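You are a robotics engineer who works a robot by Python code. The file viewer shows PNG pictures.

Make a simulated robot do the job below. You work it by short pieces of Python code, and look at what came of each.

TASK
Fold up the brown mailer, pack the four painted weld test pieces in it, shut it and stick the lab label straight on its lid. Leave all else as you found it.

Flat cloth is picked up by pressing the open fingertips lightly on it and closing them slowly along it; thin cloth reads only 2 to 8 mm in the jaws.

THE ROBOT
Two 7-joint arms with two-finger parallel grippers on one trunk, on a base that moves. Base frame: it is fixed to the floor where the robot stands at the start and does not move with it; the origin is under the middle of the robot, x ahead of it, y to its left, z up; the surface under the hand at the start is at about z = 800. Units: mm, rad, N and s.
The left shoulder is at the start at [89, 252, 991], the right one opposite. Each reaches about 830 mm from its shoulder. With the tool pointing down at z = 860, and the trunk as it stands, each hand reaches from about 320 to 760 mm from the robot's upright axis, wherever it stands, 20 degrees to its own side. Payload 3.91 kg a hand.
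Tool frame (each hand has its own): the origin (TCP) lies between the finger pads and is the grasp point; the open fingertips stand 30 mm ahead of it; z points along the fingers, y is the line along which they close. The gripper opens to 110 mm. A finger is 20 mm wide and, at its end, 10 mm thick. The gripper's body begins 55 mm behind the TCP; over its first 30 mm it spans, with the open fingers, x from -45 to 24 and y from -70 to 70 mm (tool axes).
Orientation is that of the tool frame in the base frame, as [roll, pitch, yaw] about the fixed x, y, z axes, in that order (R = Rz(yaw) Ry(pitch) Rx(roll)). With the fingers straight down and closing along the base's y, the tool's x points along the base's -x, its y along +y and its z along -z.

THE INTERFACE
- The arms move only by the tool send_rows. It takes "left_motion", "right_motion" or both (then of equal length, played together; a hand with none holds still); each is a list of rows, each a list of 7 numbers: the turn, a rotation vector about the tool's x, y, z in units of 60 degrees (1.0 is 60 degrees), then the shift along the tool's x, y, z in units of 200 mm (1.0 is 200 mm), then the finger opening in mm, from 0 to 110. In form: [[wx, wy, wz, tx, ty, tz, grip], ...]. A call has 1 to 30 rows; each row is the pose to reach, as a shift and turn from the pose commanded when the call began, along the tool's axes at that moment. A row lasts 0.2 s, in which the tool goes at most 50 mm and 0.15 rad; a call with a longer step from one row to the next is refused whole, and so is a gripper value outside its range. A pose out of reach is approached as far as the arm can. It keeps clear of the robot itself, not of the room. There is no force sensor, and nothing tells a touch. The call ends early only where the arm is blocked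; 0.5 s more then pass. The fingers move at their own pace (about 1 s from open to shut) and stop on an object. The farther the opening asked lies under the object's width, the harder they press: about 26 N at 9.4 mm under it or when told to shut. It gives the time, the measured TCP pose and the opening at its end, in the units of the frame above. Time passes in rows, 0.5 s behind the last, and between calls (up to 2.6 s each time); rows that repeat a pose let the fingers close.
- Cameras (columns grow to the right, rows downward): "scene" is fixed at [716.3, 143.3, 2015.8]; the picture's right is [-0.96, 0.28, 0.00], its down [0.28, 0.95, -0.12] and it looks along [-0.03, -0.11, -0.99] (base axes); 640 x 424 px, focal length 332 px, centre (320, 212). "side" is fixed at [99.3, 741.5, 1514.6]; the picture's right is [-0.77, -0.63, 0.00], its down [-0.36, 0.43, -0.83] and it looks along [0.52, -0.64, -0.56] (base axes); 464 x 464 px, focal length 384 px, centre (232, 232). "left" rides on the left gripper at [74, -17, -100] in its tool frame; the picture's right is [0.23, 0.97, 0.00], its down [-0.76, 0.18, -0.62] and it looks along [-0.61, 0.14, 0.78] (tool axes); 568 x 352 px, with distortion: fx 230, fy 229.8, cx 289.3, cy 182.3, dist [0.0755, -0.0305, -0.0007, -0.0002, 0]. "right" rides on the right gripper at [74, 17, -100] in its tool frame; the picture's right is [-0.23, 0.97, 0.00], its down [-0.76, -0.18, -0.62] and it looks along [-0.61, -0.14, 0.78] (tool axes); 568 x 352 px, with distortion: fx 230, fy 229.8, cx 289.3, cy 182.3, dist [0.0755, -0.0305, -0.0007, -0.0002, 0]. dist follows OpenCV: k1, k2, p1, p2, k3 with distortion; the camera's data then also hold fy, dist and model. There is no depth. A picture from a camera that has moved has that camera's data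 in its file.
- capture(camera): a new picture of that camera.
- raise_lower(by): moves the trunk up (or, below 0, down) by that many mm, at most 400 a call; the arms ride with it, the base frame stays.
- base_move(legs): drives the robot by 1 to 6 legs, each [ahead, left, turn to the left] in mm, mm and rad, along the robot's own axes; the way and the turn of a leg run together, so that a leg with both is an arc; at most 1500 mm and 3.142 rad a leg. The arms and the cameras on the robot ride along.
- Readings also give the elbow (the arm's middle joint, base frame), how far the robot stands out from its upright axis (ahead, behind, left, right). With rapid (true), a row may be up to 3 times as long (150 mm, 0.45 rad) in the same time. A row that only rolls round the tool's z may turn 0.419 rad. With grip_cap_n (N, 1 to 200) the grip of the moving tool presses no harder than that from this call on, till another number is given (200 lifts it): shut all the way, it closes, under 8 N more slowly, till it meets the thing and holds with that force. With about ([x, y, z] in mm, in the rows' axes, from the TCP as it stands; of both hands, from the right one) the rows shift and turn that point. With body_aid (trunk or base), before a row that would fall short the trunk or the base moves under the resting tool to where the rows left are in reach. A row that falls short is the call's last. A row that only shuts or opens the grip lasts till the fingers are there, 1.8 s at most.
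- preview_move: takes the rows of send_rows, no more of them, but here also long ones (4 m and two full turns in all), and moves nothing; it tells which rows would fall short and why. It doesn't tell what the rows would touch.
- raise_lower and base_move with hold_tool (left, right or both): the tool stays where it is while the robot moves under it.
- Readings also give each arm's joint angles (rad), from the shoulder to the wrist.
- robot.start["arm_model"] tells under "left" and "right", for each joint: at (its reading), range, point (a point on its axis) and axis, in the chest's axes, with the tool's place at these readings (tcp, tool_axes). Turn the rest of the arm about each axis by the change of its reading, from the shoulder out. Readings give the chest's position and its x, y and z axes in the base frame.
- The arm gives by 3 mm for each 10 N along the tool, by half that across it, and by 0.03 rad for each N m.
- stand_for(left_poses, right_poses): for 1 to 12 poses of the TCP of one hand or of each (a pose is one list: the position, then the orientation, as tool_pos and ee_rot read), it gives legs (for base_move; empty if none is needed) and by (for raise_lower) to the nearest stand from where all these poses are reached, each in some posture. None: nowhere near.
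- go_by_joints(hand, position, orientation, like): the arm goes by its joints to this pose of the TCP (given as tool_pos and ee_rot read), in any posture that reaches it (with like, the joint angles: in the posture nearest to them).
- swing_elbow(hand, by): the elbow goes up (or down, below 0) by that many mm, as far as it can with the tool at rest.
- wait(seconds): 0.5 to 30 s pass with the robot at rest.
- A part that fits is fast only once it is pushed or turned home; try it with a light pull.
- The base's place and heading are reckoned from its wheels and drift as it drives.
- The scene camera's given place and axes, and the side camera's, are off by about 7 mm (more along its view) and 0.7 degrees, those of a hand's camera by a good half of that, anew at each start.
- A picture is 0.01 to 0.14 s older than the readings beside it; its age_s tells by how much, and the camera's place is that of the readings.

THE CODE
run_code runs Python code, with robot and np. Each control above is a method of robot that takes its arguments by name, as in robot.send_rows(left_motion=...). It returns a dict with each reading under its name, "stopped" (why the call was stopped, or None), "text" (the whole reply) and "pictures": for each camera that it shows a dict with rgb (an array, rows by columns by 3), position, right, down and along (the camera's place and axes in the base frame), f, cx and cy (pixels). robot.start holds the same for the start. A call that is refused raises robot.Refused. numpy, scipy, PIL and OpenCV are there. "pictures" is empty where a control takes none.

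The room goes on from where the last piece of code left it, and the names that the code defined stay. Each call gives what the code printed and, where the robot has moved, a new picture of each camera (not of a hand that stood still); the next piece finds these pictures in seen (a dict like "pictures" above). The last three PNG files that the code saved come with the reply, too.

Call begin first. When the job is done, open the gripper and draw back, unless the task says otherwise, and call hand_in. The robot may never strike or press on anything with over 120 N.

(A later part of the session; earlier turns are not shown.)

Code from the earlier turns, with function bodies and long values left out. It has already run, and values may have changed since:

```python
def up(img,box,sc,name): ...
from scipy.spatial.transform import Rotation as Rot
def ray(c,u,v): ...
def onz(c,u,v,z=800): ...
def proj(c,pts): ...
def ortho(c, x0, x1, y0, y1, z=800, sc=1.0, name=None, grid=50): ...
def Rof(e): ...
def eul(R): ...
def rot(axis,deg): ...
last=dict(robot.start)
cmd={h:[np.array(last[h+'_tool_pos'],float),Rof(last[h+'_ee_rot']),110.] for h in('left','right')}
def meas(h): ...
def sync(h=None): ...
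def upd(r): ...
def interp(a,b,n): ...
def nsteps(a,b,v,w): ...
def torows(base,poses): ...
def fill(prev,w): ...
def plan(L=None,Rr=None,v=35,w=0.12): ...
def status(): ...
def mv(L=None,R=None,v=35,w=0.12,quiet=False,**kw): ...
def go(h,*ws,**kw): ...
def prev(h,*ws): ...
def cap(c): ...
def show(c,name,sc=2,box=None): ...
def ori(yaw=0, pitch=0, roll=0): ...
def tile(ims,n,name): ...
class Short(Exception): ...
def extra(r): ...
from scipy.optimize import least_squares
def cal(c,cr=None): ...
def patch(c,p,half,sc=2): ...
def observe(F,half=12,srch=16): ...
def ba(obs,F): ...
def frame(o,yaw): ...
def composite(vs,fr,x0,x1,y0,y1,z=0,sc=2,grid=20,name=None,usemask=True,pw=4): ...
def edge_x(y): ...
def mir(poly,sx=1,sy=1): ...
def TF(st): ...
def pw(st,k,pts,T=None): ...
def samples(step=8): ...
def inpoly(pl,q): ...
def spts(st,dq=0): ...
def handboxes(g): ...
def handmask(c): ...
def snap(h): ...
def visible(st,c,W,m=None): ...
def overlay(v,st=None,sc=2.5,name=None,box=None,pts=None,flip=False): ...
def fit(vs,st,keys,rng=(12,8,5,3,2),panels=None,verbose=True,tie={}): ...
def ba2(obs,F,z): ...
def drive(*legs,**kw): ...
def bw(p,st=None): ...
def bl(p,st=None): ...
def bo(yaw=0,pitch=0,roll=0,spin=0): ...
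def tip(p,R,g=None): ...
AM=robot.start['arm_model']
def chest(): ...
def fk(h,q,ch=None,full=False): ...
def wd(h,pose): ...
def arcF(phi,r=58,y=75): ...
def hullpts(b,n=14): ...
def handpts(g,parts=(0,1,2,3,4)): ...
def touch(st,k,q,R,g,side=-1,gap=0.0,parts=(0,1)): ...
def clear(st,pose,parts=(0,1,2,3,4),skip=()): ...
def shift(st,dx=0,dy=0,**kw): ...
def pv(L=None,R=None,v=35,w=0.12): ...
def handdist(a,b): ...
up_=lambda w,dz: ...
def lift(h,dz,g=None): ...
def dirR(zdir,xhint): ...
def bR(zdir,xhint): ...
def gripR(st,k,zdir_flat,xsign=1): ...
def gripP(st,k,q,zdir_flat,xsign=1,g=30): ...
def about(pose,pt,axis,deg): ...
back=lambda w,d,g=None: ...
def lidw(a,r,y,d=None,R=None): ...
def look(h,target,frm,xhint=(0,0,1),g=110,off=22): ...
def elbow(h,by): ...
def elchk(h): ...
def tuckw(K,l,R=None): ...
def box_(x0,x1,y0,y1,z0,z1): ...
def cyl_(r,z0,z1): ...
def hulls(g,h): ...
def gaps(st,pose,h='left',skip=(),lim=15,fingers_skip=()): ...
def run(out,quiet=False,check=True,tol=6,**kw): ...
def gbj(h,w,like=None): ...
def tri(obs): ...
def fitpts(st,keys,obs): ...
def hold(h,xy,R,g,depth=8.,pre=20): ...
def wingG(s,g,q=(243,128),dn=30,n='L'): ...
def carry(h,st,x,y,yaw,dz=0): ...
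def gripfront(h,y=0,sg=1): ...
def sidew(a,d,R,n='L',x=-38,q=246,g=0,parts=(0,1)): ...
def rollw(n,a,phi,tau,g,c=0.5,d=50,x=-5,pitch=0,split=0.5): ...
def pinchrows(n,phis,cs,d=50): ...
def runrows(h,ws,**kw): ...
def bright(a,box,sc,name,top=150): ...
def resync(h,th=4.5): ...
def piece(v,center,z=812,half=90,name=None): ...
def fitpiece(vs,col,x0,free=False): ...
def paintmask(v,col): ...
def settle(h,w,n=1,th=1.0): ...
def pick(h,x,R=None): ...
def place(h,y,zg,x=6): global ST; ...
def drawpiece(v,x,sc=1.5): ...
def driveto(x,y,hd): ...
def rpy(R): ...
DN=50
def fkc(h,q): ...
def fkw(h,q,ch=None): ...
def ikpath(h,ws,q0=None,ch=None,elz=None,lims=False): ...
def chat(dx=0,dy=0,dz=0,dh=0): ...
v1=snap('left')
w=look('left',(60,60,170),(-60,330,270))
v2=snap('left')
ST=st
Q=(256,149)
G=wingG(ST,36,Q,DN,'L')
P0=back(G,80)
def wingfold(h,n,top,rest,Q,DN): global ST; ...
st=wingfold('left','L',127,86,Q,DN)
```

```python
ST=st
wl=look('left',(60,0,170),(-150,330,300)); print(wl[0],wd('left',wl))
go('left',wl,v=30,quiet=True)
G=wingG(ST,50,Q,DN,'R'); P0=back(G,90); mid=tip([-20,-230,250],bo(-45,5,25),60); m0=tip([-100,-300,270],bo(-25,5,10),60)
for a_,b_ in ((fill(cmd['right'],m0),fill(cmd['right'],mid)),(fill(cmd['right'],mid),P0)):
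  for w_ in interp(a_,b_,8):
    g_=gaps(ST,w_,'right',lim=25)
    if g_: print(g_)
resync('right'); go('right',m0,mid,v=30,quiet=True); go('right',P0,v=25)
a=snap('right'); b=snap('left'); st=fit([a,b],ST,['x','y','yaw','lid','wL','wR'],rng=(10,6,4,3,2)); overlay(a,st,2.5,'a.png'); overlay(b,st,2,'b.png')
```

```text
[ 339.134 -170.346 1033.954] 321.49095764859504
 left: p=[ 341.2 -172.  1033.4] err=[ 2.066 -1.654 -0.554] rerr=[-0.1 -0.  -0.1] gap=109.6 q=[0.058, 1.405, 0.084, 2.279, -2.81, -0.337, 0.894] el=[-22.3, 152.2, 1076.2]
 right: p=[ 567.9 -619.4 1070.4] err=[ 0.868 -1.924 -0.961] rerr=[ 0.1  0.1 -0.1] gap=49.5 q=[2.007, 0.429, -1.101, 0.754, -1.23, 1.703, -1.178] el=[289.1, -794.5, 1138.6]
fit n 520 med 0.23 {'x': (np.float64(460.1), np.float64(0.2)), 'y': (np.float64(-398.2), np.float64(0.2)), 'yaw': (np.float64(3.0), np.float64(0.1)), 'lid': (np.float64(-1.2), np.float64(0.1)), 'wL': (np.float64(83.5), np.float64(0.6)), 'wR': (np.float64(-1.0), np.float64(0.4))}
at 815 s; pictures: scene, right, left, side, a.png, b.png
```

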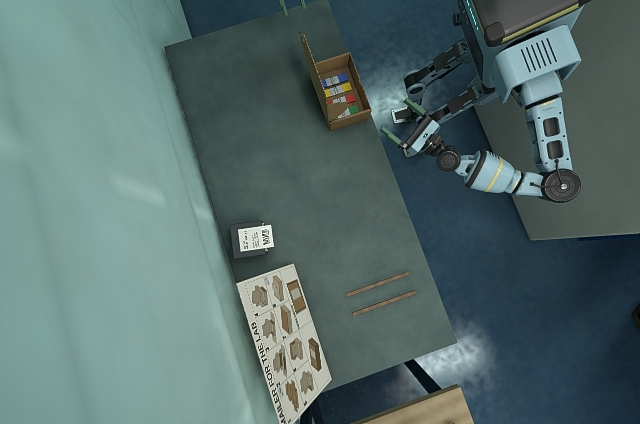

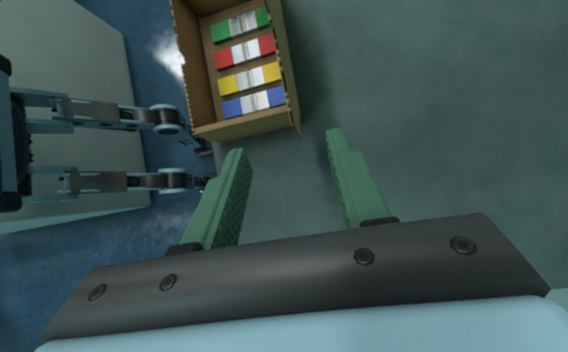

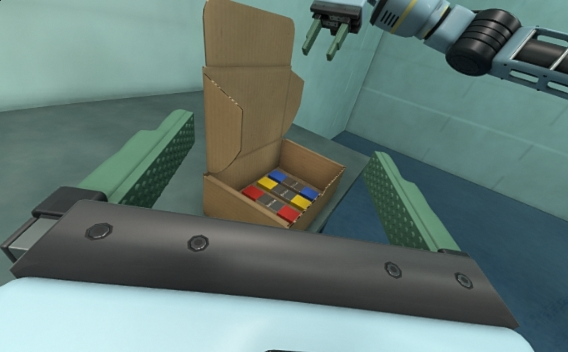

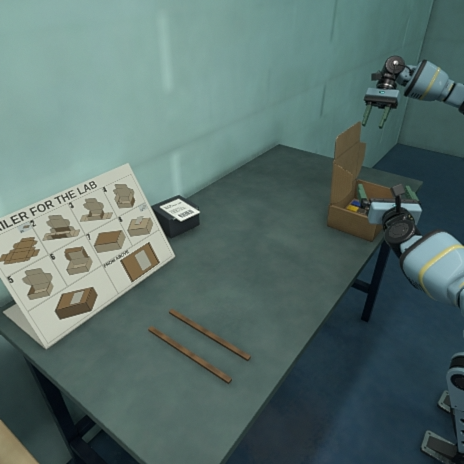

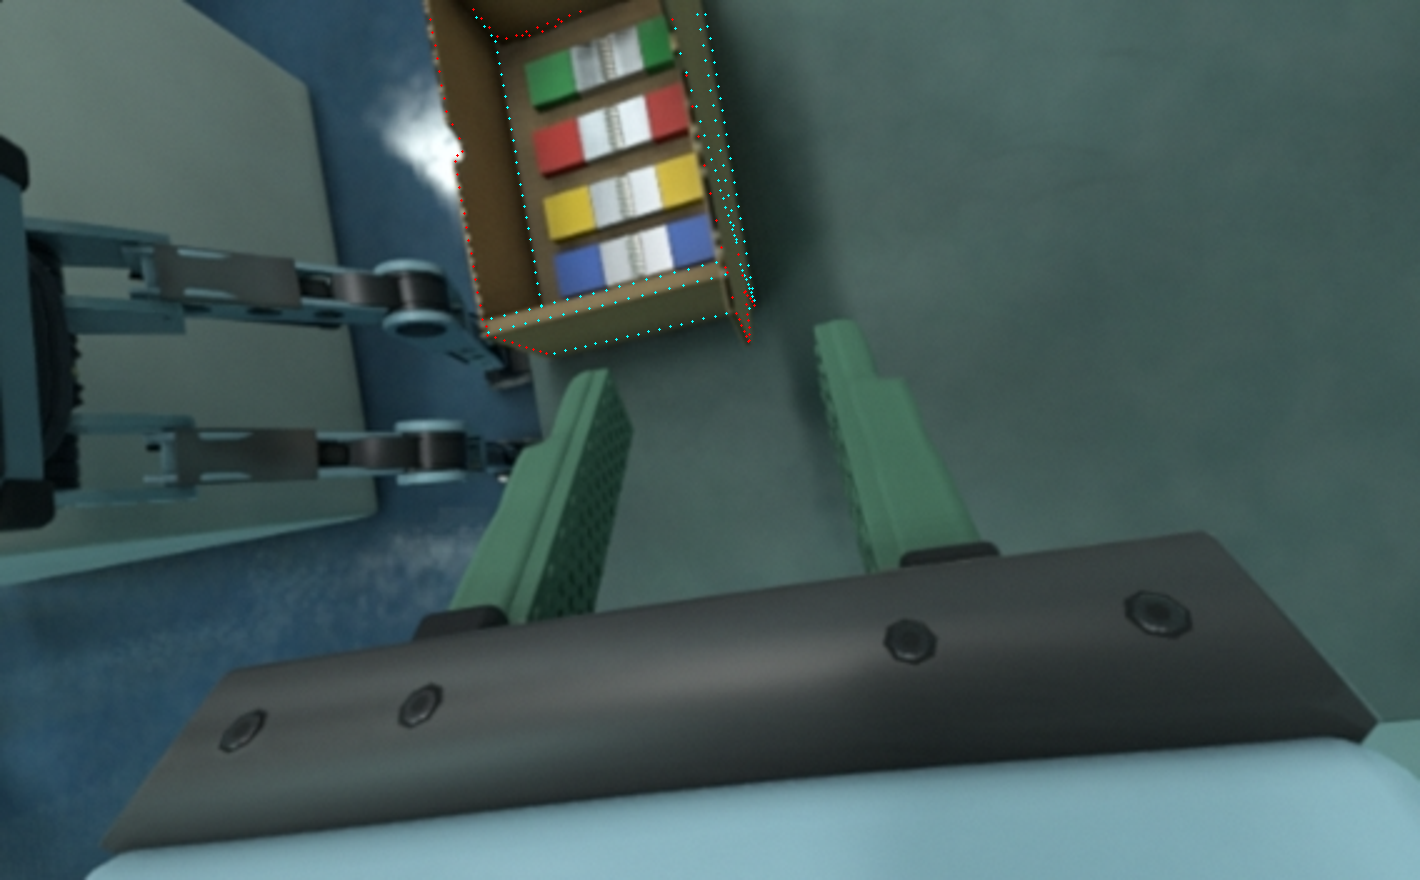

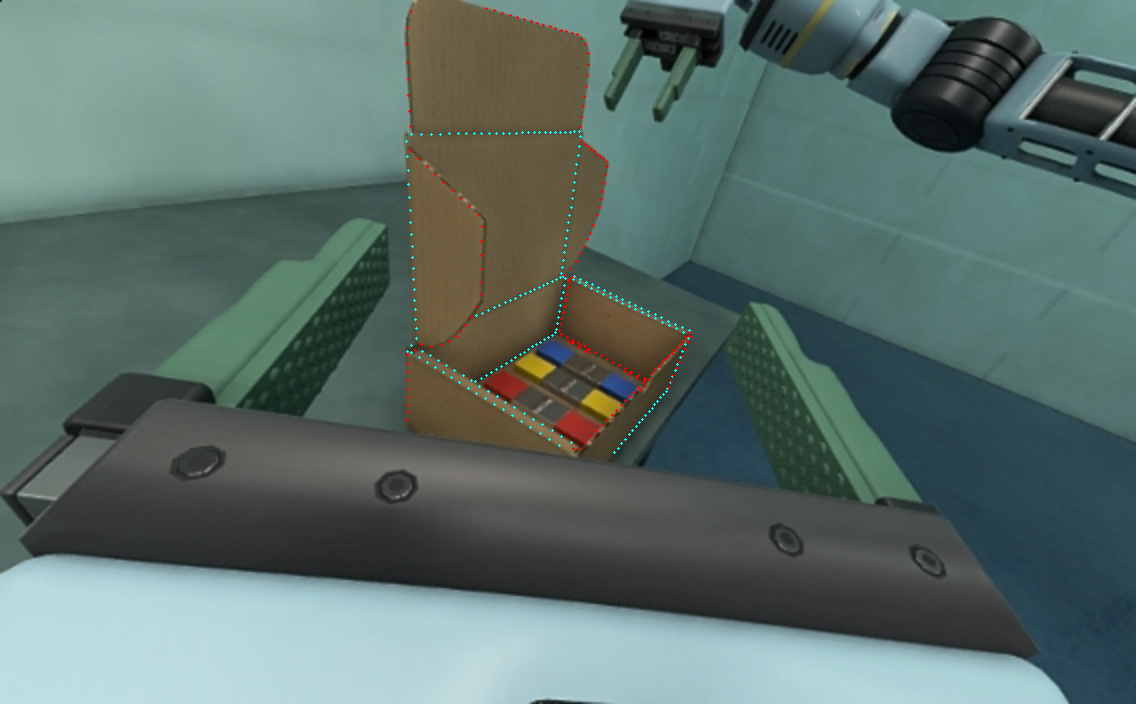

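```python
ST=st
G=wingG(ST,40,Q,DN,'R')
print([(gaps(dict(ST,wR=om),wingG(dict(ST,wR=om),3,Q,DN,'R'),'right',fingers_skip=('wR',)),handdist(cmd['left'],wingG(dict(ST,wR=om),3,Q,DN,'R'))) for om in (60,100,120,128)])
go('right',back(G,55),quiet=True); go('right',G,v=12,quiet=True); print(meas('right')[0]-G[0])
pv(R=[wingG(dict(ST,wR=om),40,Q,DN,'R') for om in (30,60,90,110,120,128)]); status()
```

```text
[({}, np.float64(290.7)), ({}, np.float64(209.1)), ({'lid': 15.0}, np.float64(170.9)), ({'lid': 12.3, 'tuck': 11.4}, np.float64(165.7))]
[ 2.276 -0.299  0.199]
22 every row is in reach
 left: p=[ 341.3 -171.9 1033.4] err=[ 2.166 -1.554 -0.554] rerr=[-0.2 -0.1 -0. ] gap=109.6 q=[0.058, 1.405, 0.084, 2.279, -2.81, -0.337, 0.894] el=[-22.3, 152.2, 1076.2]
 right: p=[ 564.9 -561.6 1002.5] err=[ 2.276 -0.299  0.199] rerr=[-0.  -0.  -0.1] gap=39.5 q=[1.89, 0.374, -1.126, 0.833, -1.262, 1.567, -1.145] el=[294.1, -772.0, 1100.2]
at 817 s; pictures: scene, right, side
```

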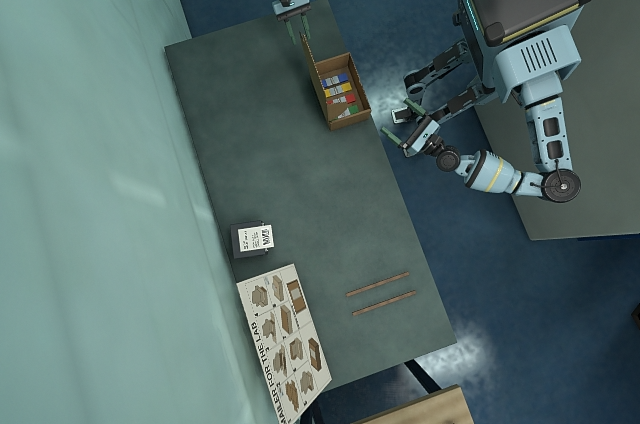

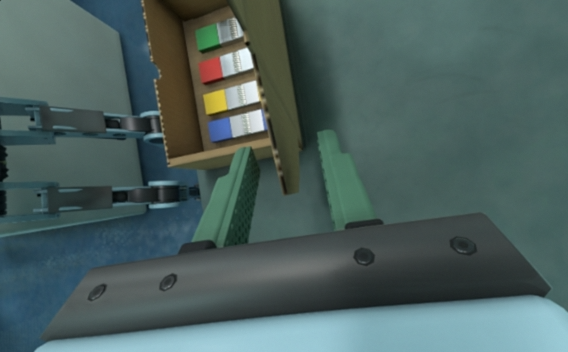

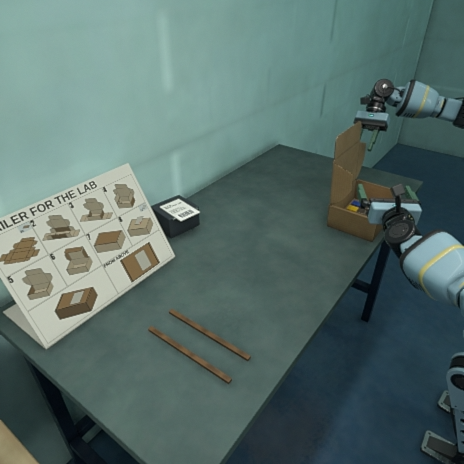

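```python
st=wingfold('right','R',126,85,Q,DN)
```

```text
gap 2.4
fit n 106 med 0.3 {'x': (np.float64(462.1), np.float64(0.5)), 'y': (np.float64(-399.9), np.float64(0.2)), 'yaw': (np.float64(3.0), np.float64(0.1)), 'lid': (np.float64(1.0), np.float64(0.3)), 'wR': (np.float64(133.2), np.float64(1.3))}
 left: p=[ 340.8 -170.6 1033. ] err=[ 1.666 -0.254 -0.954] rerr=[-0.1  0.  -0.1] gap=109.6 q=[0.054, 1.407, 0.087, 2.279, -2.806, -0.337, 0.892] el=[-23.2, 149.9, 1077.1]
 right: p=[ 506.3 -465.5 1006.1] err=[ 0.524 -1.013 -0.563] rerr=[-0.1 -0.4 -0.1] gap=2.3 q=[2.098, 0.119, -1.576, 1.429, -2.119, 1.805, 1.799] el=[308.1, -688.7, 1153.5]
fit n 286 med 0.22 {'x': (np.float64(461.6), np.float64(0.2)), 'y': (np.float64(-397.8), np.float64(0.1)), 'yaw': (np.float64(3.0), np.float64(0.1)), 'lid': (np.float64(0.2), np.float64(0.2)), 'wR': (np.float64(83.3), np.float64(0.3))}
at 833 s; pictures: scene, right, side, a.png, b.png
```

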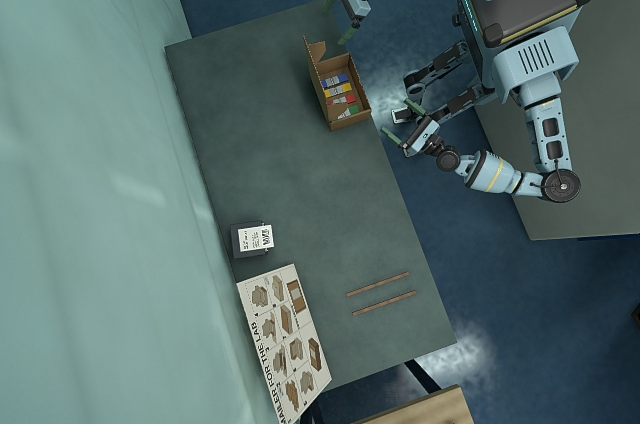

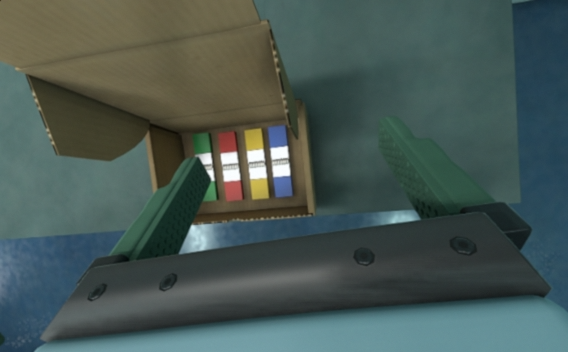

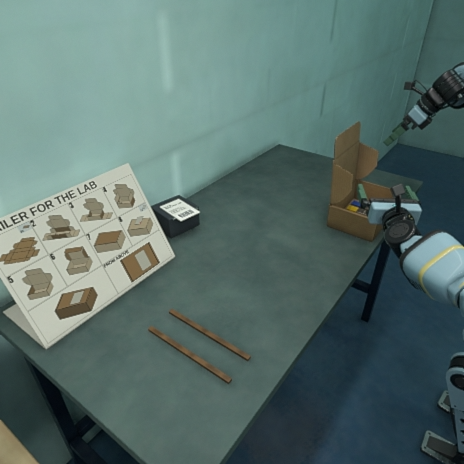

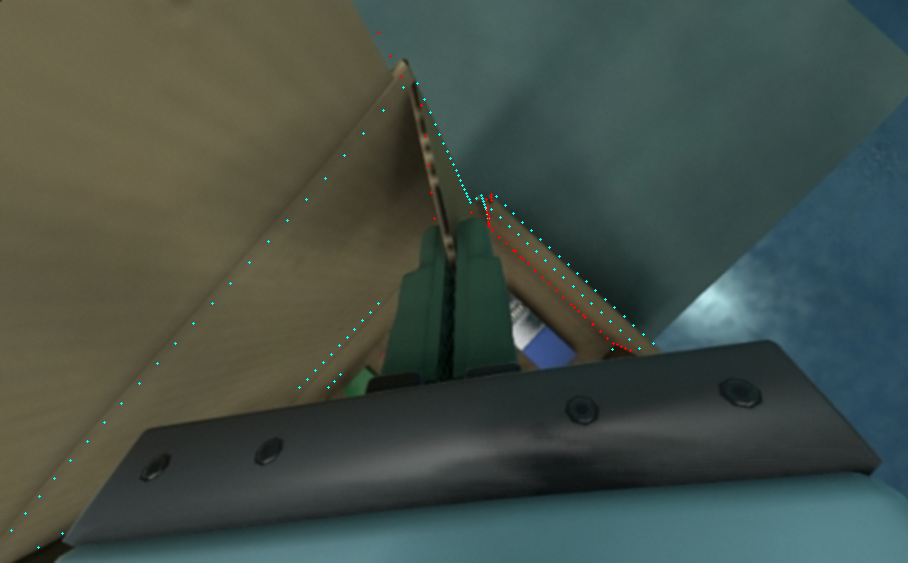

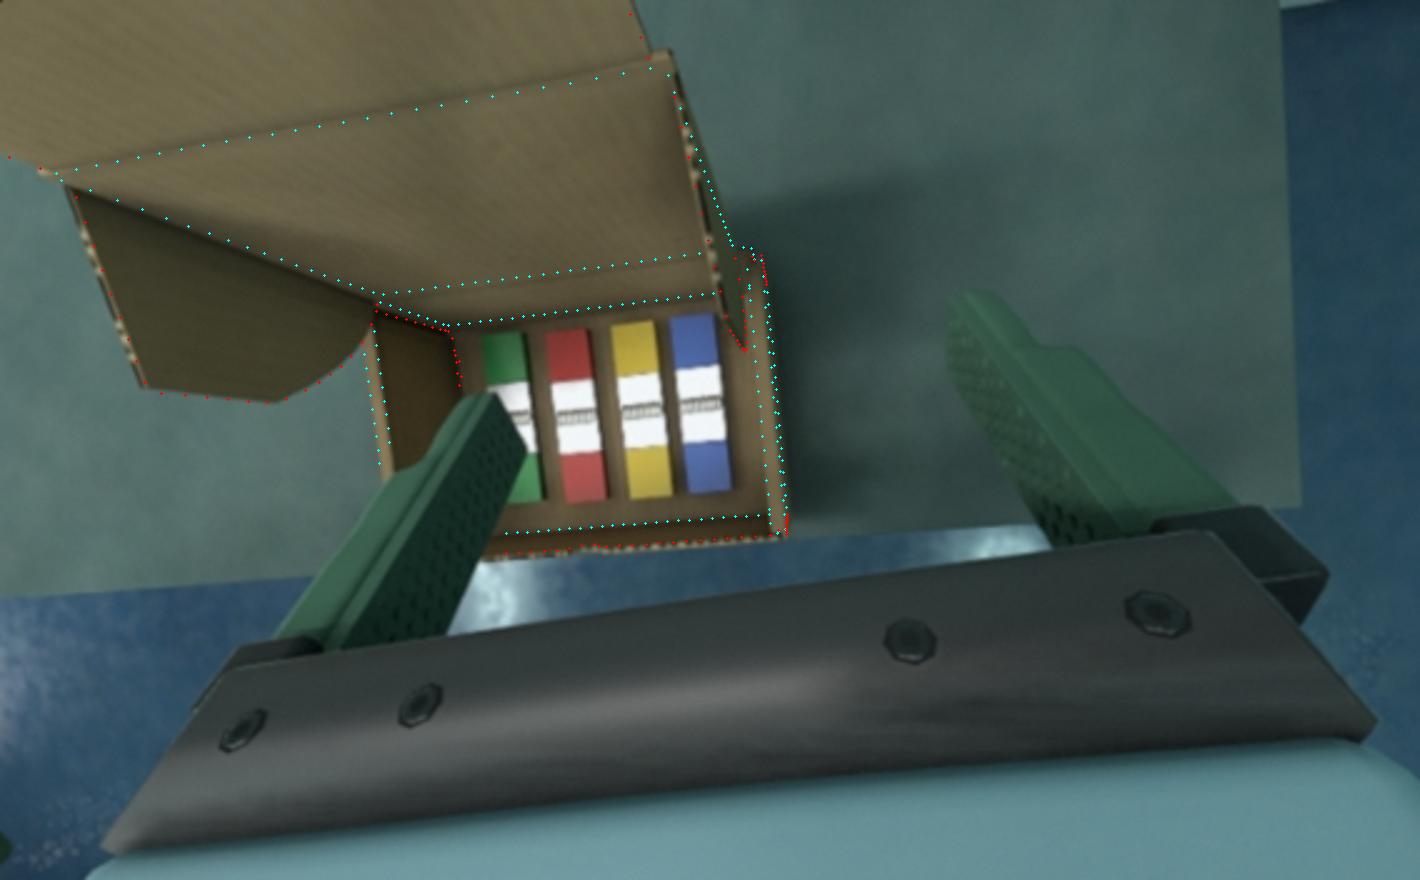

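```python
ST=st
print(np.round(handboxes(100)[0],1).tolist())
def S(phi,th,st=None):
    st=st or ST; return dict(st,lid=180-st['K']-phi,tuck=th)
def tuckG(s,g,q=(341,-48),da=35):
    for sg in (1,-1):
        P_=gripP(s,'tuck',q,(-np.cos(np.radians(da)),np.sin(np.radians(da))),sg,g)
        if P_[1][:,0]@TF(s)['lid'][0][:,1]>0: return P_
def bridge(s,g=104,u1=92,psi=30,y=0,gap1=0.,gap2=1.5):
    T=TF(s); P1=pw(s,'lid',[154.5+u1,y,-1.5-gap1],T)
    zs=np.linspace(5,76,400); K_=pw(s,'K',np.c_[77.5+zs,np.full_like(zs,y),np.full_like(zs,-1.5-gap2)],T)
    P2=K_[np.argmin(abs(np.linalg.norm(K_-P1,axis=1)-g))]
    e=(P2-P1)/np.linalg.norm(P2-P1); yb=T['base'][0][:,1]; n=np.cross(e,yb); n*=-np.sign(n[2])
    z=n*np.cos(np.radians(psi))-yb*np.sin(np.radians(psi)); x=np.cross(e,z); 
    if x@yb>0: x=-x
    R=np.stack([x,np.cross(z,x),z],1); xc=9*np.sign(x@n)
    return ((P1+P2)/2-xc*x-30*z,R,g)
def pushT(s,d=52,yaw=30,beta=8,y=0,gap=0.):
    R=bR([np.cos(np.radians(beta))*np.cos(np.radians(yaw)),np.cos(np.radians(beta))*np.sin(np.radians(yaw)),-np.sin(np.radians(beta))],[0,0,1])
    c=np.array([-10.,0,30]); ty=R[:,1]; 
    c[1]=9*np.sign(ty@TF(s)['base'][0][:,0])
    return (pw(s,'tuck',[303+d,y,-1.5-gap])-R@c,R,0)
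for phi,th in ((93,0),(93,50),(93,102),(70,80),(50,60),(36,48)):
    s=S(phi,th); print(phi,th,gaps(s,tuckG(s,3),'right',fingers_skip=('tuck',),lim=20),tuckG(s,3)[0].round())
for phi in (36,30,24,10,0):
    s=S(phi,100); B=bridge(s); print(phi,gaps(s,B,'left',lim=20),bl(B[0]).round(),B[1][:,2].round(2))
for phi,th in ((36,70),(36,90),(36,105),(24,105),(21,105)):
    s=S(phi,th); P_=pushT(s); print(phi,th,gaps(s,P_,'right',lim=20),bl(P_[0]).round(),'tip',bl(pw(s,'tuck',[374,0,-1.5])).round(1),handdist(bridge(s),P_))
```

```text
[[-10.0, 50.0, 30.0], [-10.0, 60.0, 30.0], [10.0, 50.0, 30.0], [10.0, 60.0, 30.0], [-13.0, 50.0, -55.0], [-13.0, 74.0, -55.0], [13.0, 50.0, -55.0], [13.0, 74.0, -55.0]]
93 0 {} [ 558. -458. 1089.]
93 50 {} [ 509. -461. 1069.]
93 102 {'lid': 19.3, 'wR': 7.8} [ 493. -461. 1017.]
70 80 {} [ 435. -464. 1007.]
50 60 {} [ 390. -467.  981.]
36 48 {} [ 366. -468.  953.]
36 {'K': 1.4, 'lid': 0.7} [ 67.   7. 119.] [-0.57 -0.53 -0.63]
30 {'K': 1.6, 'lid': 0.7} [ 63.   7. 115.] [-0.52 -0.53 -0.67]
24 {'K': 2.0, 'lid': 0.8} [ 59.   7. 111.] [-0.47 -0.53 -0.71]
10 {'K': 2.3, 'lid': 0.9} [52.  7. 96.] [-0.39 -0.52 -0.76]
0 {'base': 19.7, 'K': 1.1, 'lid': 1.0} [51.  7. 81.] [-0.38 -0.52 -0.77]
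36 70 {'tuck': 0.9} [-111.   -6.  150.] tip [-97.5   0.  125.7] 81.5
36 90 {'tuck': 1.0} [-99.  -6. 137.] tip [-80.8   0.  107.6] 68.0
36 105 {'tuck': 0.5} [-87.  -6. 130.] tip [-64.7   0.   98.4] 56.2
24 105 {'F': 7.6, 'tuck': -0.2} [-92.  -6. 100.] tip [-65.9  -0.   67.4] 52.6
21 105 {'F': 0.5, 'tuck': -0.8} [-92.  -6.  93.] tip [-65.2   0.   59.6] 51.9
at 833 s; pictures: none, as the robot has not moved
```

```python
def ikat(h,ws,q0,ch,elz):
    o=ikpath(h,ws,q0=q0,ch=ch,elz=elz); return o
Rp=[back(tuckG(S(93,0),40),80)]+[tuckG(S(*a_),3) for a_ in ((93,0),(93,35),(93,70),(93,102),(70,80),(50,60),(36,48))]+[pushT(S(36,70)),pushT(S(24,105))]
Lp=[up_(bridge(S(36,60)),80),bridge(S(36,60)),bridge(S(22,60))]
for dx,dy,dz,dh in ((60,0,0,0),(60,0,-60,0),(70,60,0,-10),(80,120,0,-20),(80,120,-60,-20)):
    ch=chat(dx,dy,dz,dh); print('stand',dx,dy,dz,dh)
    o=ikat('right',Rp,[2.0,0.43,-1.1,0.75,-1.23,1.7,-1.18],ch,1120+dz)
    for i in (0,1,4,7,8,9): print('  R',i,o[i][0].round(2),round(o[i][1],1),o[i][2].round(),'wrist in chest',((Rp[i][0]-190*Rp[i][1][:,2]-ch[0])@rot('z',dh)).round())
    o=ikat('left',Lp,[1.9,0.67,-1.0,1.1,-1.23,1.64,-0.9],ch,1120+dz)
    for i in range(3): print('  L',i,o[i][0].round(2),round(o[i][1],1),o[i][2].round())
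```

```text
stand 60 0 0 0
  R 0 [ 1.94  0.22 -0.66  1.12 -1.6   1.9  -0.69] 0.0 [ 366. -736. 1122.] wrist in chest [ 560. -183.  169.]
  R 1 [ 1.96  0.31 -1.03  1.22 -1.4   1.59 -0.66] 0.0 [ 362. -755. 1119.] wrist in chest [ 554. -137.  103.]
  R 4 [ 2.05  0.65 -2.06  2.17 -3.85  1.04  0.47] 0.0 [ 319. -859. 1119.] wrist in chest [ 328. -149. -149.]
  R 7 [ 2.08  0.35 -2.54  2.38 -4.04  1.7   0.5 ] 0.0 [ 357. -777. 1119.] wrist in chest [ 202. -156. -221.]
  R 8 [ 2.06  0.21 -2.24  2.44 -3.46  1.7   2.02] 0.0 [ 368. -725. 1119.] wrist in chest [ 176.  -83. -163.]
  R 9 [ 2.08  0.11 -2.42  2.3  -3.51  1.68  2.22] 0.0 [ 371. -695. 1120.] wrist in chest [ 194.  -82. -213.]
  L 0 [ 2.    0.2  -1.5   0.81 -0.77  1.75 -0.62] 0.0 [ 366. -138. 1118.]
  L 1 [ 2.04  0.14 -2.    0.73 -0.4   1.59 -0.88] 0.0 [ 368. -156. 1117.]
  L 2 [ 2.04  0.27 -1.87  1.02 -0.63  1.38 -0.82] 0.0 [ 362. -113. 1121.]
stand 60 0 -60 0
  R 0 [ 2.   -0.05 -0.15  0.96 -2.11  2.21 -0.78] 0.0 [ 370. -658. 1087.] wrist in chest [ 560. -183.  229.]
  R 1 [ 1.93  0.13 -0.65  1.12 -1.66  1.87 -0.64] 0.0 [ 370. -705. 1057.] wrist in chest [ 554. -137.  163.]
  R 4 [ 2.02  0.72 -1.82  2.24 -3.64  0.93  0.26] 0.0 [ 307. -877. 1059.] wrist in chest [ 328. -149.  -89.]
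  R 7 [ 2.07  0.56 -2.3   2.51 -3.96  1.49  0.32] 0.0 [ 333. -836. 1060.] wrist in chest [ 202. -156. -161.]
  R 8 [ 2.04  0.32 -1.99  2.54 -3.33  1.65  1.82] 0.0 [ 362. -758. 1059.] wrist in chest [ 176.  -83. -103.]
  R 9 [ 2.06  0.27 -2.18  2.42 -3.45  1.6   1.98] 0.0 [ 364. -745. 1060.] wrist in chest [ 194.  -82. -153.]
  L 0 [ 1.97  0.16 -1.16  0.79 -0.99  1.91 -0.46] 0.0 [ 367. -148. 1060.]
  L 1 [ 2.01  0.2  -1.61  0.8  -0.69  1.7  -0.68] 0.0 [ 366. -139. 1058.]
  L 2 [ 2.01  0.31 -1.59  1.06 -0.82  1.52 -0.65] 0.0 [ 360. -102. 1060.]
stand 70 60 0 -10
  R 0 [ 1.95 -0.03 -0.4   0.89 -1.9   2.06 -0.92] 0.0 [ 334. -664. 1128.] wrist in chest [ 584. -135.  169.]
  R 1 [ 1.95  0.13 -0.94  1.04 -1.46  1.7  -0.83] 0.0 [ 327. -704. 1118.] wrist in chest [570. -91. 103.]
  R 4 [ 2.05  0.62 -2.03  2.09 -3.97  0.85  0.6 ] 0.0 [ 256. -845. 1119.] wrist in chest [ 349. -142. -149.]
  R 7 [ 2.08  0.47 -2.51  2.34 -4.19  1.43  0.57] 0.0 [ 280. -813. 1119.] wrist in chest [ 226. -171. -221.]
  R 8 [ 2.06  0.31 -2.26  2.46 -3.59  1.46  1.98] 0.0 [ 308. -763. 1119.] wrist in chest [ 188. -104. -163.]
  R 9 [ 2.08  0.19 -2.42  2.3  -3.66  1.48  2.18] 0.0 [ 320. -728. 1120.] wrist in chest [ 206. -100. -213.]
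  L 0 [ 2.    0.44 -1.52  1.14 -0.73  1.54 -0.45] 0.0 [ 415.  -72. 1119.]
  L 1 [ 2.03  0.4  -1.87  1.09 -0.53  1.38 -0.69] 0.0 [ 417.  -84. 1119.]
  L 2 [ 2.03  0.48 -1.82  1.29 -0.71  1.22 -0.63] 0.0 [ 412.  -59. 1120.]
stand 80 120 0 -20
  R 0 [ 2.14 -0.23 -0.17  0.41 -2.23  2.05 -1.3 ] 0.2 [ 293. -599. 1191.] wrist in chest [609. -83. 169.]
  R 1 [ 1.92 -0.15 -0.59  0.76 -1.83  1.92 -1.08] 0.0 [ 296. -617. 1116.] wrist in chest [588. -42. 103.]
  R 4 [ 2.04  0.56 -2.01  1.97 -4.18  0.68  0.82] 0.0 [ 192. -815. 1118.] wrist in chest [ 379. -131. -149.]
  R 7 [ 2.08  0.56 -2.44  2.25 -4.35  1.15  0.72] 0.0 [ 188. -818. 1120.] wrist in chest [ 263. -180. -221.]
  R 8 [ 2.06  0.43 -2.24  2.43 -3.69  1.16  1.98] 0.0 [ 219. -786. 1119.] wrist in chest [ 214. -121. -163.]
  R 9 [ 2.08  0.29 -2.4   2.27 -3.81  1.22  2.18] 0.0 [ 245. -751. 1120.] wrist in chest [ 231. -113. -213.]
  L 0 [ 1.99  0.63 -1.52  1.35 -0.74  1.38 -0.32] 0.0 [ 463.  -31. 1119.]
  L 1 [ 2.03  0.59 -1.83  1.31 -0.58  1.22 -0.55] 0.0 [ 465.  -42. 1119.]
  L 2 [ 2.03  0.64 -1.8   1.47 -0.78  1.08 -0.48] 0.0 [ 462.  -25. 1120.]
stand 80 120 -60 -20
  R 0 [ 2.34 -0.23 -0.25  0.19 -2.11  2.   -1.32] 11.7 [ 276. -592. 1193.] wrist in chest [609. -83. 229.]
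  R 1 [ 2.04 -0.34 -0.04  0.58 -2.37  2.09 -1.2 ] 0.1 [ 298. -570. 1102.] wrist in chest [588. -42. 163.]
  R 4 [ 2.02  0.63 -1.79  2.03 -3.94  0.52  0.59] 0.0 [ 176. -828. 1057.] wrist in chest [ 379. -131.  -89.]
  R 7 [ 2.07  0.73 -2.2   2.37 -4.22  0.92  0.59] 0.0 [ 146. -850. 1060.] wrist in chest [ 263. -180. -161.]
  R 8 [ 2.04  0.55 -1.98  2.52 -3.45  1.08  1.76] 0.0 [ 196. -810. 1059.] wrist in chest [ 214. -121. -103.]
  R 9 [ 2.06  0.46 -2.17  2.39 -3.64  1.09  1.95] 0.0 [ 215. -791. 1060.] wrist in chest [ 231. -113. -153.]
  L 0 [ 1.97  0.6  -1.3   1.34 -0.83  1.52 -0.17] 0.0 [ 465.  -37. 1059.]
  L 1 [ 2.    0.62 -1.6   1.35 -0.71  1.34 -0.37] 0.0 [ 464.  -32. 1059.]
  L 2 [ 2.    0.67 -1.58  1.5  -0.88  1.23 -0.32] 0.0 [ 460.  -16. 1060.]
at 833 s; pictures: none, as the robot has not moved
```

```python
def ikb(h,ws,q0=None,ch=None,elz=None,sub=3):
    q=np.array(q0 if q0 is not None else last[h+'_joint angles'],float); out=[]; ch=ch or chest(); rg=np.array(AM[h]['range']); lo,hi=rg[:,0]+0.03,rg[:,1]-0.03
    q=np.clip(q,lo+1e-4,hi-1e-4); p,R,_=fkw(h,q,ch); prev_=(p,R,0)
    for w in ws:
        worst=0
        for w_ in interp(prev_,(w[0],w[1],0),sub):
            qp=q.copy()
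            def f(q):
                p,R,e=fkw(h,q,ch); return np.r_[p-w_[0],200*Rot.from_matrix(R.T@w_[1]).as_rotvec(),1.0*(q-qp),[0 if elz is None else 0.003*(e[2]-elz)],3*np.maximum(0,abs(q-(lo+hi)/2)-(hi-lo)/2+0.3)]
            s=least_squares(f,q,bounds=(lo,hi),max_nfev=40); q=s.x; worst=max(worst,np.linalg.norm(s.fun[:6]))
        out.append((q.copy(),worst,fkw(h,q,ch)[2])); prev_=(w[0],w[1],0)
    return out
Lp=[up_(bridge(S(36,60),psi=48),80),bridge(S(36,60),psi=48),bridge(S(22,60),psi=48)]
print([gaps(S(p_,100),bridge(S(p_,100),psi=48),'left',lim=25) for p_ in (36,22)])
for dx,dy,dz,dh in ((0,0,0,0),(20,60,0,-10),(20,60,-50,-10)):
    ch=chat(dx,dy,dz,dh); print('stand',dx,dy,dz,dh)
    o=ikb('right',Rp,[2.0,0.43,-1.1,0.75,-1.23,1.7,-1.18],ch,1020+dz)
    for i in range(10): print('  R',i,o[i][0].round(2),round(o[i][1],1),o[i][2].round())
    o=ikb('left',Lp,[1.9,0.67,-1.0,1.1,-1.23,1.64,-0.9],ch,1120+dz)
    for i in range(3): print('  L',i,o[i][0].round(2),round(o[i][1],1),o[i][2].round())
```

```text
[{'K': 1.1, 'lid': 0.6}, {'K': 0.8, 'lid': 0.8, 'wL': 20.2}]
stand 0 0 0 0
  R 0 [ 2.22  0.15 -1.15  0.58 -1.26  1.73 -1.03] 0.0 [ 303. -702. 1202.]
  R 1 [ 2.05  0.14 -1.05  0.76 -1.41  1.63 -0.93] 0.0 [ 310. -699. 1149.]
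  R 2 [ 1.78  0.42 -0.93  1.61 -1.88  1.29 -0.76] 0.0 [ 285. -793. 1066.]
  R 3 [ 1.49  0.56 -0.96  2.   -2.55  0.92 -0.72] 0.0 [ 238. -834.  991.]
  R 4 [ 0.85  0.17 -0.46  1.96 -2.66  0.5  -1.73] 0.0 [ 124. -725.  835.]
  R 5 [ 0.62  0.02 -0.34  2.14 -2.57  0.6  -2.04] 0.0 [  51. -678.  806.]
  R 6 [ 0.44  0.03 -0.35  2.24 -2.54  0.55 -2.14] 0.0 [  -6. -680.  798.]
  R 7 [ 0.36  0.13 -0.42  2.23 -2.51  0.37 -2.18] 0.0 [ -34. -714.  800.]
  R 8 [ 0.21 -0.37 -0.39  2.3  -2.83  0.85 -0.68] 14.4 [ -77. -550.  830.]
  R 9 [ 0.21 -0.37 -0.36  2.16 -2.83  0.73 -0.71] 9.9 [ -78. -551.  829.]
  L 0 [ 1.88  0.13 -1.14  0.5  -0.95  1.75 -0.71] 0.0 [ 305. -161. 1089.]
  L 1 [ 1.83  0.   -1.3   0.2  -0.87  1.76 -0.96] 1.8 [ 301. -204. 1068.]
  L 2 [ 1.78  0.24 -1.35  0.73 -0.87  1.48 -0.89] 0.0 [ 294. -124. 1051.]
stand 20 60 0 -10
  R 0 [ 2.3  -0.1  -1.28  0.19 -1.15  1.79 -1.3 ] 6.3 [ 273. -621. 1224.]
  R 1 [ 2.16 -0.02 -1.28  0.52 -1.17  1.63 -1.14] 1.2 [ 282. -648. 1177.]
  R 2 [ 1.88  0.38 -1.09  1.53 -1.7   1.18 -0.89] 0.0 [ 248. -779. 1095.]
  R 3 [ 1.56  0.52 -1.04  1.94 -2.38  0.8  -0.84] 0.0 [ 197. -817. 1006.]
  R 4 [ 1.03  0.34 -0.71  1.9  -2.61  0.36 -1.53] 0.0 [ 120. -751.  871.]
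  R 5 [ 0.8   0.3  -0.59  2.1  -2.56  0.44 -1.73] 0.0 [  61. -732.  834.]
  R 6 [ 0.62  0.32 -0.56  2.2  -2.55  0.41 -1.82] 0.0 [   8. -730.  819.]
  R 7 [ 0.53  0.39 -0.6   2.2  -2.54  0.26 -1.89] 0.0 [ -24. -745.  820.]
  R 8 [ 0.26 -0.29 -0.45  2.33 -2.82  0.96 -0.6 ] 0.0 [ -70. -517.  818.]
  R 9 [ 0.28 -0.19 -0.44  2.18 -2.73  0.78 -0.62] 0.0 [ -70. -547.  809.]
  L 0 [ 1.74  0.46 -1.09  1.09 -0.94  1.48 -0.43] 0.0 [ 353.  -59. 1052.]
  L 1 [ 1.68  0.45 -1.23  1.   -0.87  1.41 -0.61] 0.0 [ 348.  -64. 1031.]
  L 2 [ 1.73  0.54 -1.37  1.18 -0.87  1.22 -0.68] 0.0 [ 344.  -37. 1043.]
stand 20 60 -50 -10
  R 0 [ 2.38 -0.1  -1.27  0.19 -1.13  1.82 -1.26] 17.7 [ 265. -622. 1198.]
  R 1 [ 2.29 -0.17 -1.4   0.2  -1.03  1.74 -1.26] 11.4 [ 274. -599. 1166.]
  R 2 [ 2.02  0.37 -1.13  1.48 -1.6   1.2  -0.89] 0.0 [ 251. -777. 1086.]
  R 3 [ 1.67  0.51 -1.02  1.94 -2.29  0.87 -0.83] 0.0 [ 211. -817.  986.]
  R 4 [ 1.12  0.34 -0.7   1.96 -2.65  0.47 -1.42] 0.0 [ 144. -756.  841.]
  R 5 [ 0.87  0.25 -0.54  2.16 -2.58  0.6  -1.67] 0.0 [  87. -721.  791.]
  R 6 [ 0.68  0.24 -0.49  2.28 -2.57  0.6  -1.79] 0.0 [  31. -708.  767.]
  R 7 [ 0.56  0.3  -0.52  2.3  -2.55  0.46 -1.87] 0.0 [  -9. -720.  763.]
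  R 8 [ 0.34 -0.37 -0.44  2.4  -2.83  1.13 -0.58] 7.9 [ -40. -496.  776.]
  R 9 [ 0.35 -0.24 -0.46  2.27 -2.83  0.94 -0.51] 3.9 [ -46. -536.  761.]
  L 0 [ 1.81  0.46 -1.05  1.1  -0.93  1.53 -0.35] 0.0 [ 358.  -61. 1024.]
  L 1 [ 1.73  0.47 -1.18  1.06 -0.89  1.44 -0.51] 0.0 [351. -58. 998.]
  L 2 [ 1.77  0.56 -1.29  1.23 -0.9   1.27 -0.57] 0.0 [ 347.  -32. 1008.]
at 833 s; pictures: none, as the robot has not moved
```

```python
def pushT(s,d=52,yaw=33,beta=6,y=0,gap=0.):
    R=bR([np.cos(np.radians(beta))*np.cos(np.radians(yaw)),np.cos(np.radians(beta))*np.sin(np.radians(yaw)),-np.sin(np.radians(beta))],[0,1,0])
    c=np.array([-9.,9.5*np.sign(-R[2,1]),30])
    return (pw(s,'tuck',[303+d,y,-1.5-gap])-R@c,R,0)
for phi,th in ((36,70),(36,90),(36,105),(24,105),(21,105)):
    s=S(phi,th); P_=pushT(s); print(phi,th,gaps(s,P_,'right',lim=20),bl(P_[0]).round(),handdist(bridge(s,psi=48),P_))
drive([32,0,0]); resync('right'); resync('left')
G=tuckG(ST,50); P0=back(G,70); mid=(np.array([510,-560,1150.]),interp(cmd['right'],P0,2)[0][1],60)
for a_,b_ in ((cmd['right'],mid),(mid,P0)):
  for w_ in interp(a_,b_,8):
    g_=gaps(ST,w_,'right',lim=25)
    if g_: print(g_)
print(P0[0]); pv(R=[mid,P0,G])
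```

```text
36 70 {'tuck': 0.3} [-110.   -9.  149.] 81.3
36 90 {'tuck': 0.5} [-98.  -9. 136.] 67.7
36 105 {'tuck': 0.4} [-87.  -9. 129.] 56.0
24 105 {'F': 5.4, 'tuck': -0.1} [-92.  -9.  99.] 52.6
21 105 {'F': -1.0, 'tuck': -0.5} [-92.  -9.  92.] 51.8
base [-57.1, -429.2, 0.002] None []
{'tuck': 24.3}
{'tuck': 23.5}
[ 563.714 -497.909 1146.37 ]
16 every row is in reach
at 835 s; pictures: scene, right, left, side
```

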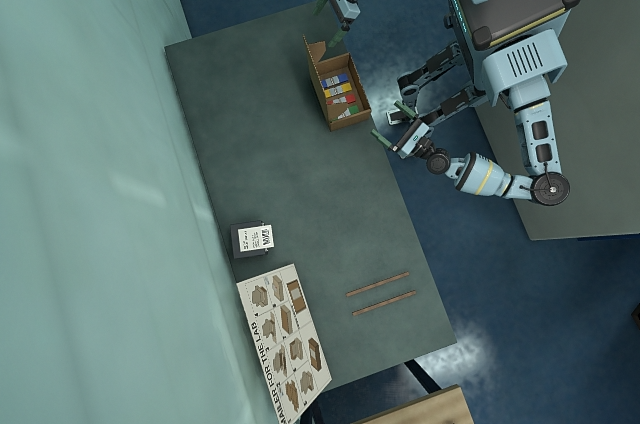

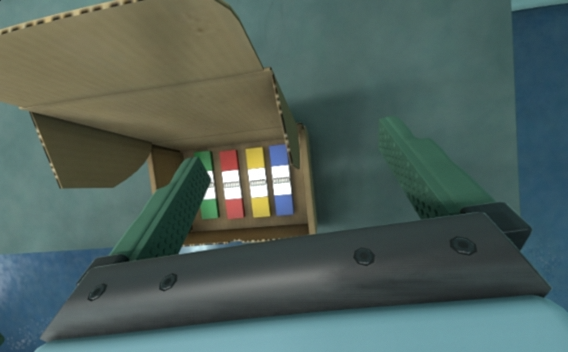

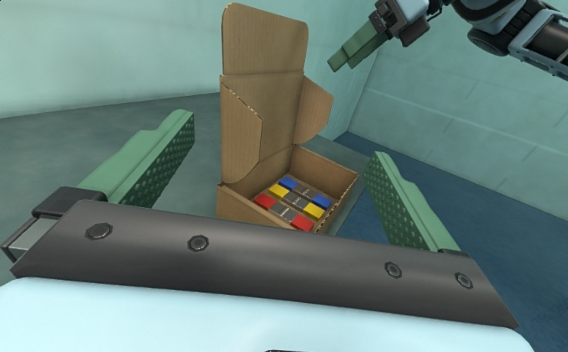

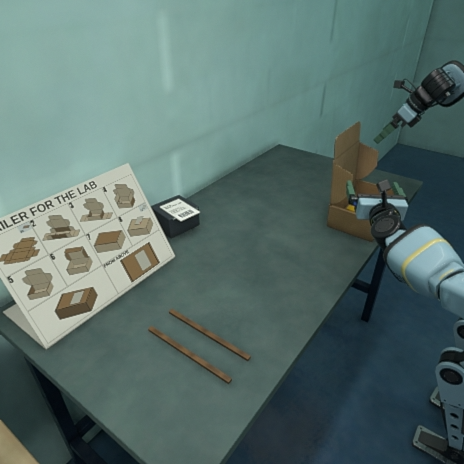

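```python
B=bridge(S(36,60),psi=48)
go('left',([440,-50,1080],None,104),v=30,quiet=True)
W1=(np.array([560,-60,1070.]),B[1],104)
o=ikb('left',[W1,back(B,210)],[1.9,0.67,-1.0,1.1,-1.23,1.64,-0.9],None,1100)
for q,r,e in o: print(q.round(2),r,e)
pv(L=[W1,back(B,210),back(B,80),B])
status()
```

```text
Traceback (most recent call last):
  File "code145", line 2, in <module>
    go('left',([440,-50,1080],None,104),v=30,quiet=True)
    ~~^^^^^^^^^^^^^^^^^^^^^^^^^^^^^^^^^^^^^^^^^^^^^^^^^^
  File "code3", line 53, in go
    def go(h,*ws,**kw): return mv(L=list(ws),**kw) if h=='left' else mv(R=list(ws),**kw)
                               ~~^^^^^^^^^^^^^^^^^
  File "code3", line 52, in mv
    def mv(L=None,R=None,v=35,w=0.12,quiet=False,**kw): return run(plan(L,R,v,w),quiet,**kw)
                                                               ~~~^^^^^^^^^^^^^^^^^^^^^^^^^^
  File "code59", line 9, in run
    raise Short(f'preview of {N} rows ({len(idx)} shown): '+pr['text'])
Short: preview of 5 rows (5 shown): left hand would fall short: row 5 (row 5: joint 1, 5 at its end (1 is at the shoulder); short by 4.0 mm and 0.0 rad; another posture of the arm reaches the last pose; with body_aid the robot looks for a place from which the rows are in reach)
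at 835 s; pictures: scene, side
```

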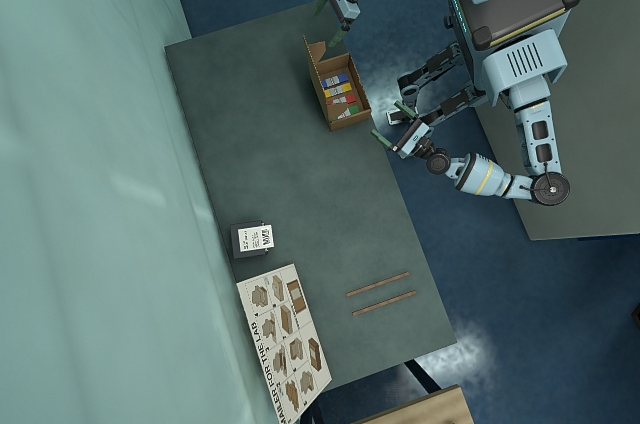

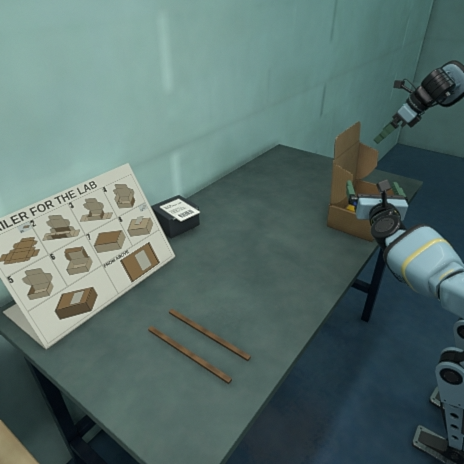

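```python
W1=(np.array([560,-60,1070.]),B[1],104)
m1=(np.array([440,-100,1060.]),interp(cmd['left'],W1,3)[0][1],104)
pv(L=[m1]); pv(L=[m1,W1]); pv(L=[m1,W1,back(B,210),B])
for q,r,e in ikb('left',[m1,W1,back(B,210),B],None,None,1100,sub=4): print(q.round(2),round(r,1),e)
print(back(B,210)[0],last['left_joint angles'])
```

```text
4 every row is in reach
12 left hand would fall short: row 11, 12 (row 11: joint 2, 5 at its end (1 is at the shoulder); short by 16.0 mm and 0.105 rad; no clear posture reaches the last pose from here; it does with the base 100.0 mm ahead and 0.0 to the left; with body_aid the robot looks for a place from which the rows are in reach)
23 left hand would fall short: row 11, 12, 13, 14, 15, 16, 17, 18, 19, 20, 21, 22, 23 (row 11: joint 2, 5 at its end (1 is at the shoulder); short by 16.0 mm and 0.105 rad; another posture of the arm reaches the last pose; with body_aid the robot looks for a place from which the rows are in reach)
[-0.07  2.13  0.03  1.77 -2.57 -0.99  1.19] 0.3 [ 122.121  105.023 1269.534]
[-0.77  2.54  0.47  0.6  -2.83 -1.93  1.9 ] 55.2 [ 280.664    2.672 1196.627]
[-0.8   2.54  0.71  1.01 -2.83 -1.38  1.94] 99.3 [ 284.157   -2.137 1194.848]
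[-0.94  2.54  0.86  1.5  -2.83 -0.83  1.78] 102.3 [ 291.393   -4.723 1158.673]
[ 613.732 -217.211 1019.522] [0.031, 1.41, 0.126, 2.286, -2.805, -0.333, 0.899]
at 835 s; pictures: scene, side
```

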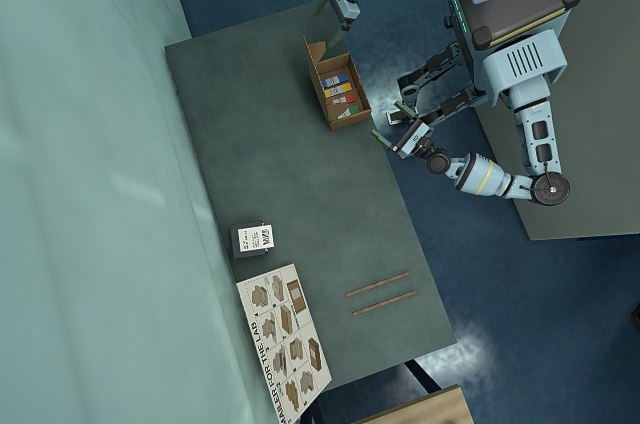

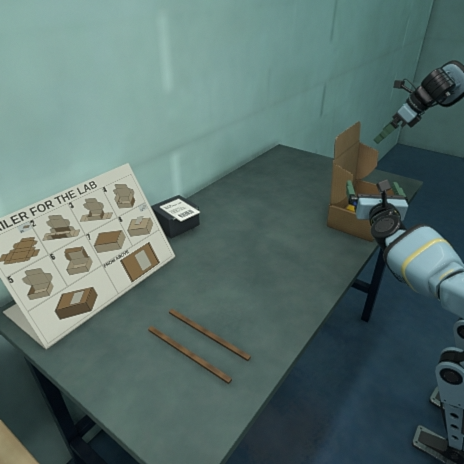

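```python
drive([-180,0,0]); resync('left')
Wt=(np.array([230,-110,1060.]),ori(40,10,-25),104)
q=ikb('left',[Wt],[2.2,1.0,-1.3,2.0,-1.5,1.5,-1.0],None,1130)[0]; print(q)
gbj('left',Wt,q[0]); resync('right'); status()
```

```text
base [-210.3, -430.6, 0.006] stopped in leg 1: the robot was blocked (the scanner: something stands in the base's way); the commanded pose is now the measured one ["stopped in leg 1: the robot was blocked (the scanner: something stands in the base's way); the commanded pose is now the measured one"]
(array([ 2.085,  1.355, -1.276,  2.226, -1.525,  1.391, -1.596]), np.float64(0.0028040152063856555), array([ -52.567,  143.89 , 1145.326]))
None []
left [2.014, 1.354, -1.192, 2.227, -1.529, 1.41, -1.599] [-50.1, 142.8, 1138.2] [-0.2  0.5  0.7]
 left: p=[ 230.1 -109.6 1060.3] err=[0.1 0.4 0.3] rerr=[-0.2 -0.1  0.1] gap=109.6 q=[2.012, 1.354, -1.192, 2.227, -1.529, 1.408, -1.597] el=[-50.1, 142.8, 1138.2]
 right: p=[ 327.3 -514.9 1077.1] err=[-1.7  0.2 -0.8] rerr=[0. 0. 0.] gap=109.6 q=[2.199, 0.555, -1.435, 1.962, -1.95, 1.529, 1.262] el=[148.3, -826.2, 1183.0]
at 847 s; pictures: scene, right, left, side
```

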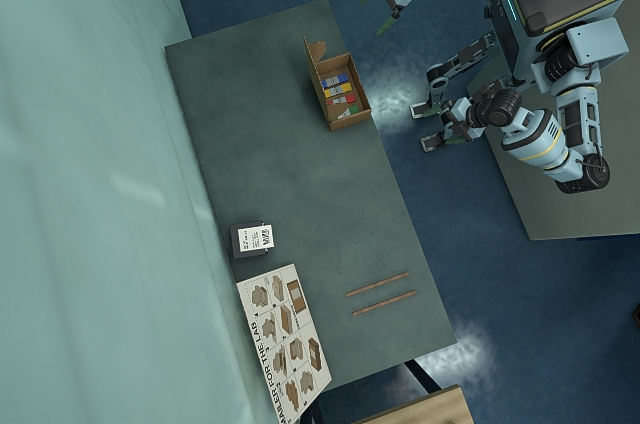

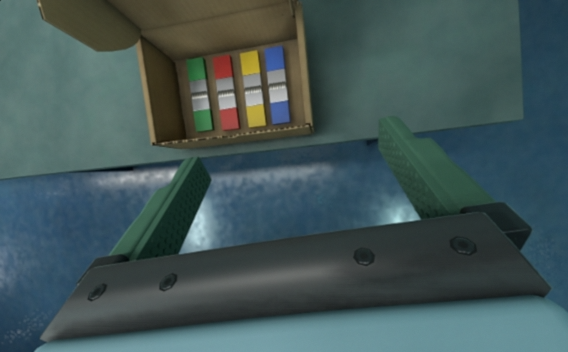

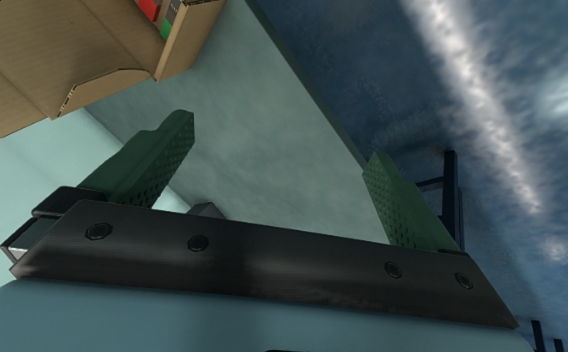

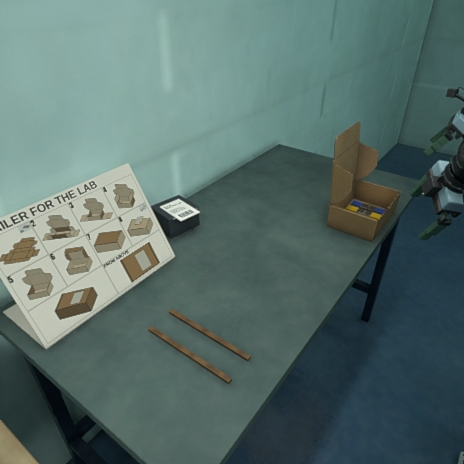

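```python
go('right',([300,-560,1100],None,60),quiet=True)
driveto(-55,-430,0); resync('left'); resync('right')
WL=(bw([20,250,230]),bR([-0.1,-0.72,-0.68],[0,-1,1]),104)
pv(L=[WL,back(B,70),B]); print(wd('left',WL),wd('left',back(B,70)),wd('left',B))
go('left',WL,v=30)
a=snap('left'); b=snap('right'); st=fit([a,b],ST,['x','y','yaw','lid','wL','wR'],rng=(14,10,6,4,3,2)); overlay(a,st,2,'a.png'); overlay(b,st,2,'b.png')
```

```text
base [-62.3, -425.9, 0.008] None []
20 every row is in reach
504.77308199946543 636.3973291369251 615.8619666002428
 left: p=[ 470.1 -148.4 1031.5] err=[ 1.671 -1.336  0.   ] rerr=[ 0.2  0.  -0.2] gap=103.8 q=[1.888, 1.033, -1.246, 1.527, -0.909, 1.433, -1.08] el=[199.2, 100.5, 1111.6]
 right: p=[ 454.4 -556.8 1100.2] err=[1.9 0.2 0. ] rerr=[0. 0. 0.] gap=60.2 q=[2.232, 0.702, -1.374, 2.093, -1.871, 1.573, 1.239] el=[279.7, -867.3, 1187.6]
fit n 445 med 0.24 {'x': (np.float64(461.9), np.float64(0.2)), 'y': (np.float64(-397.2), np.float64(0.1)), 'yaw': (np.float64(3.9), np.float64(0.1)), 'lid': (np.float64(-1.3), np.float64(0.1)), 'wL': (np.float64(85.9), np.float64(0.6)), 'wR': (np.float64(83.4), np.float64(0.4))}
at 854 s; pictures: scene, right, left, side, a.png, b.png
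```

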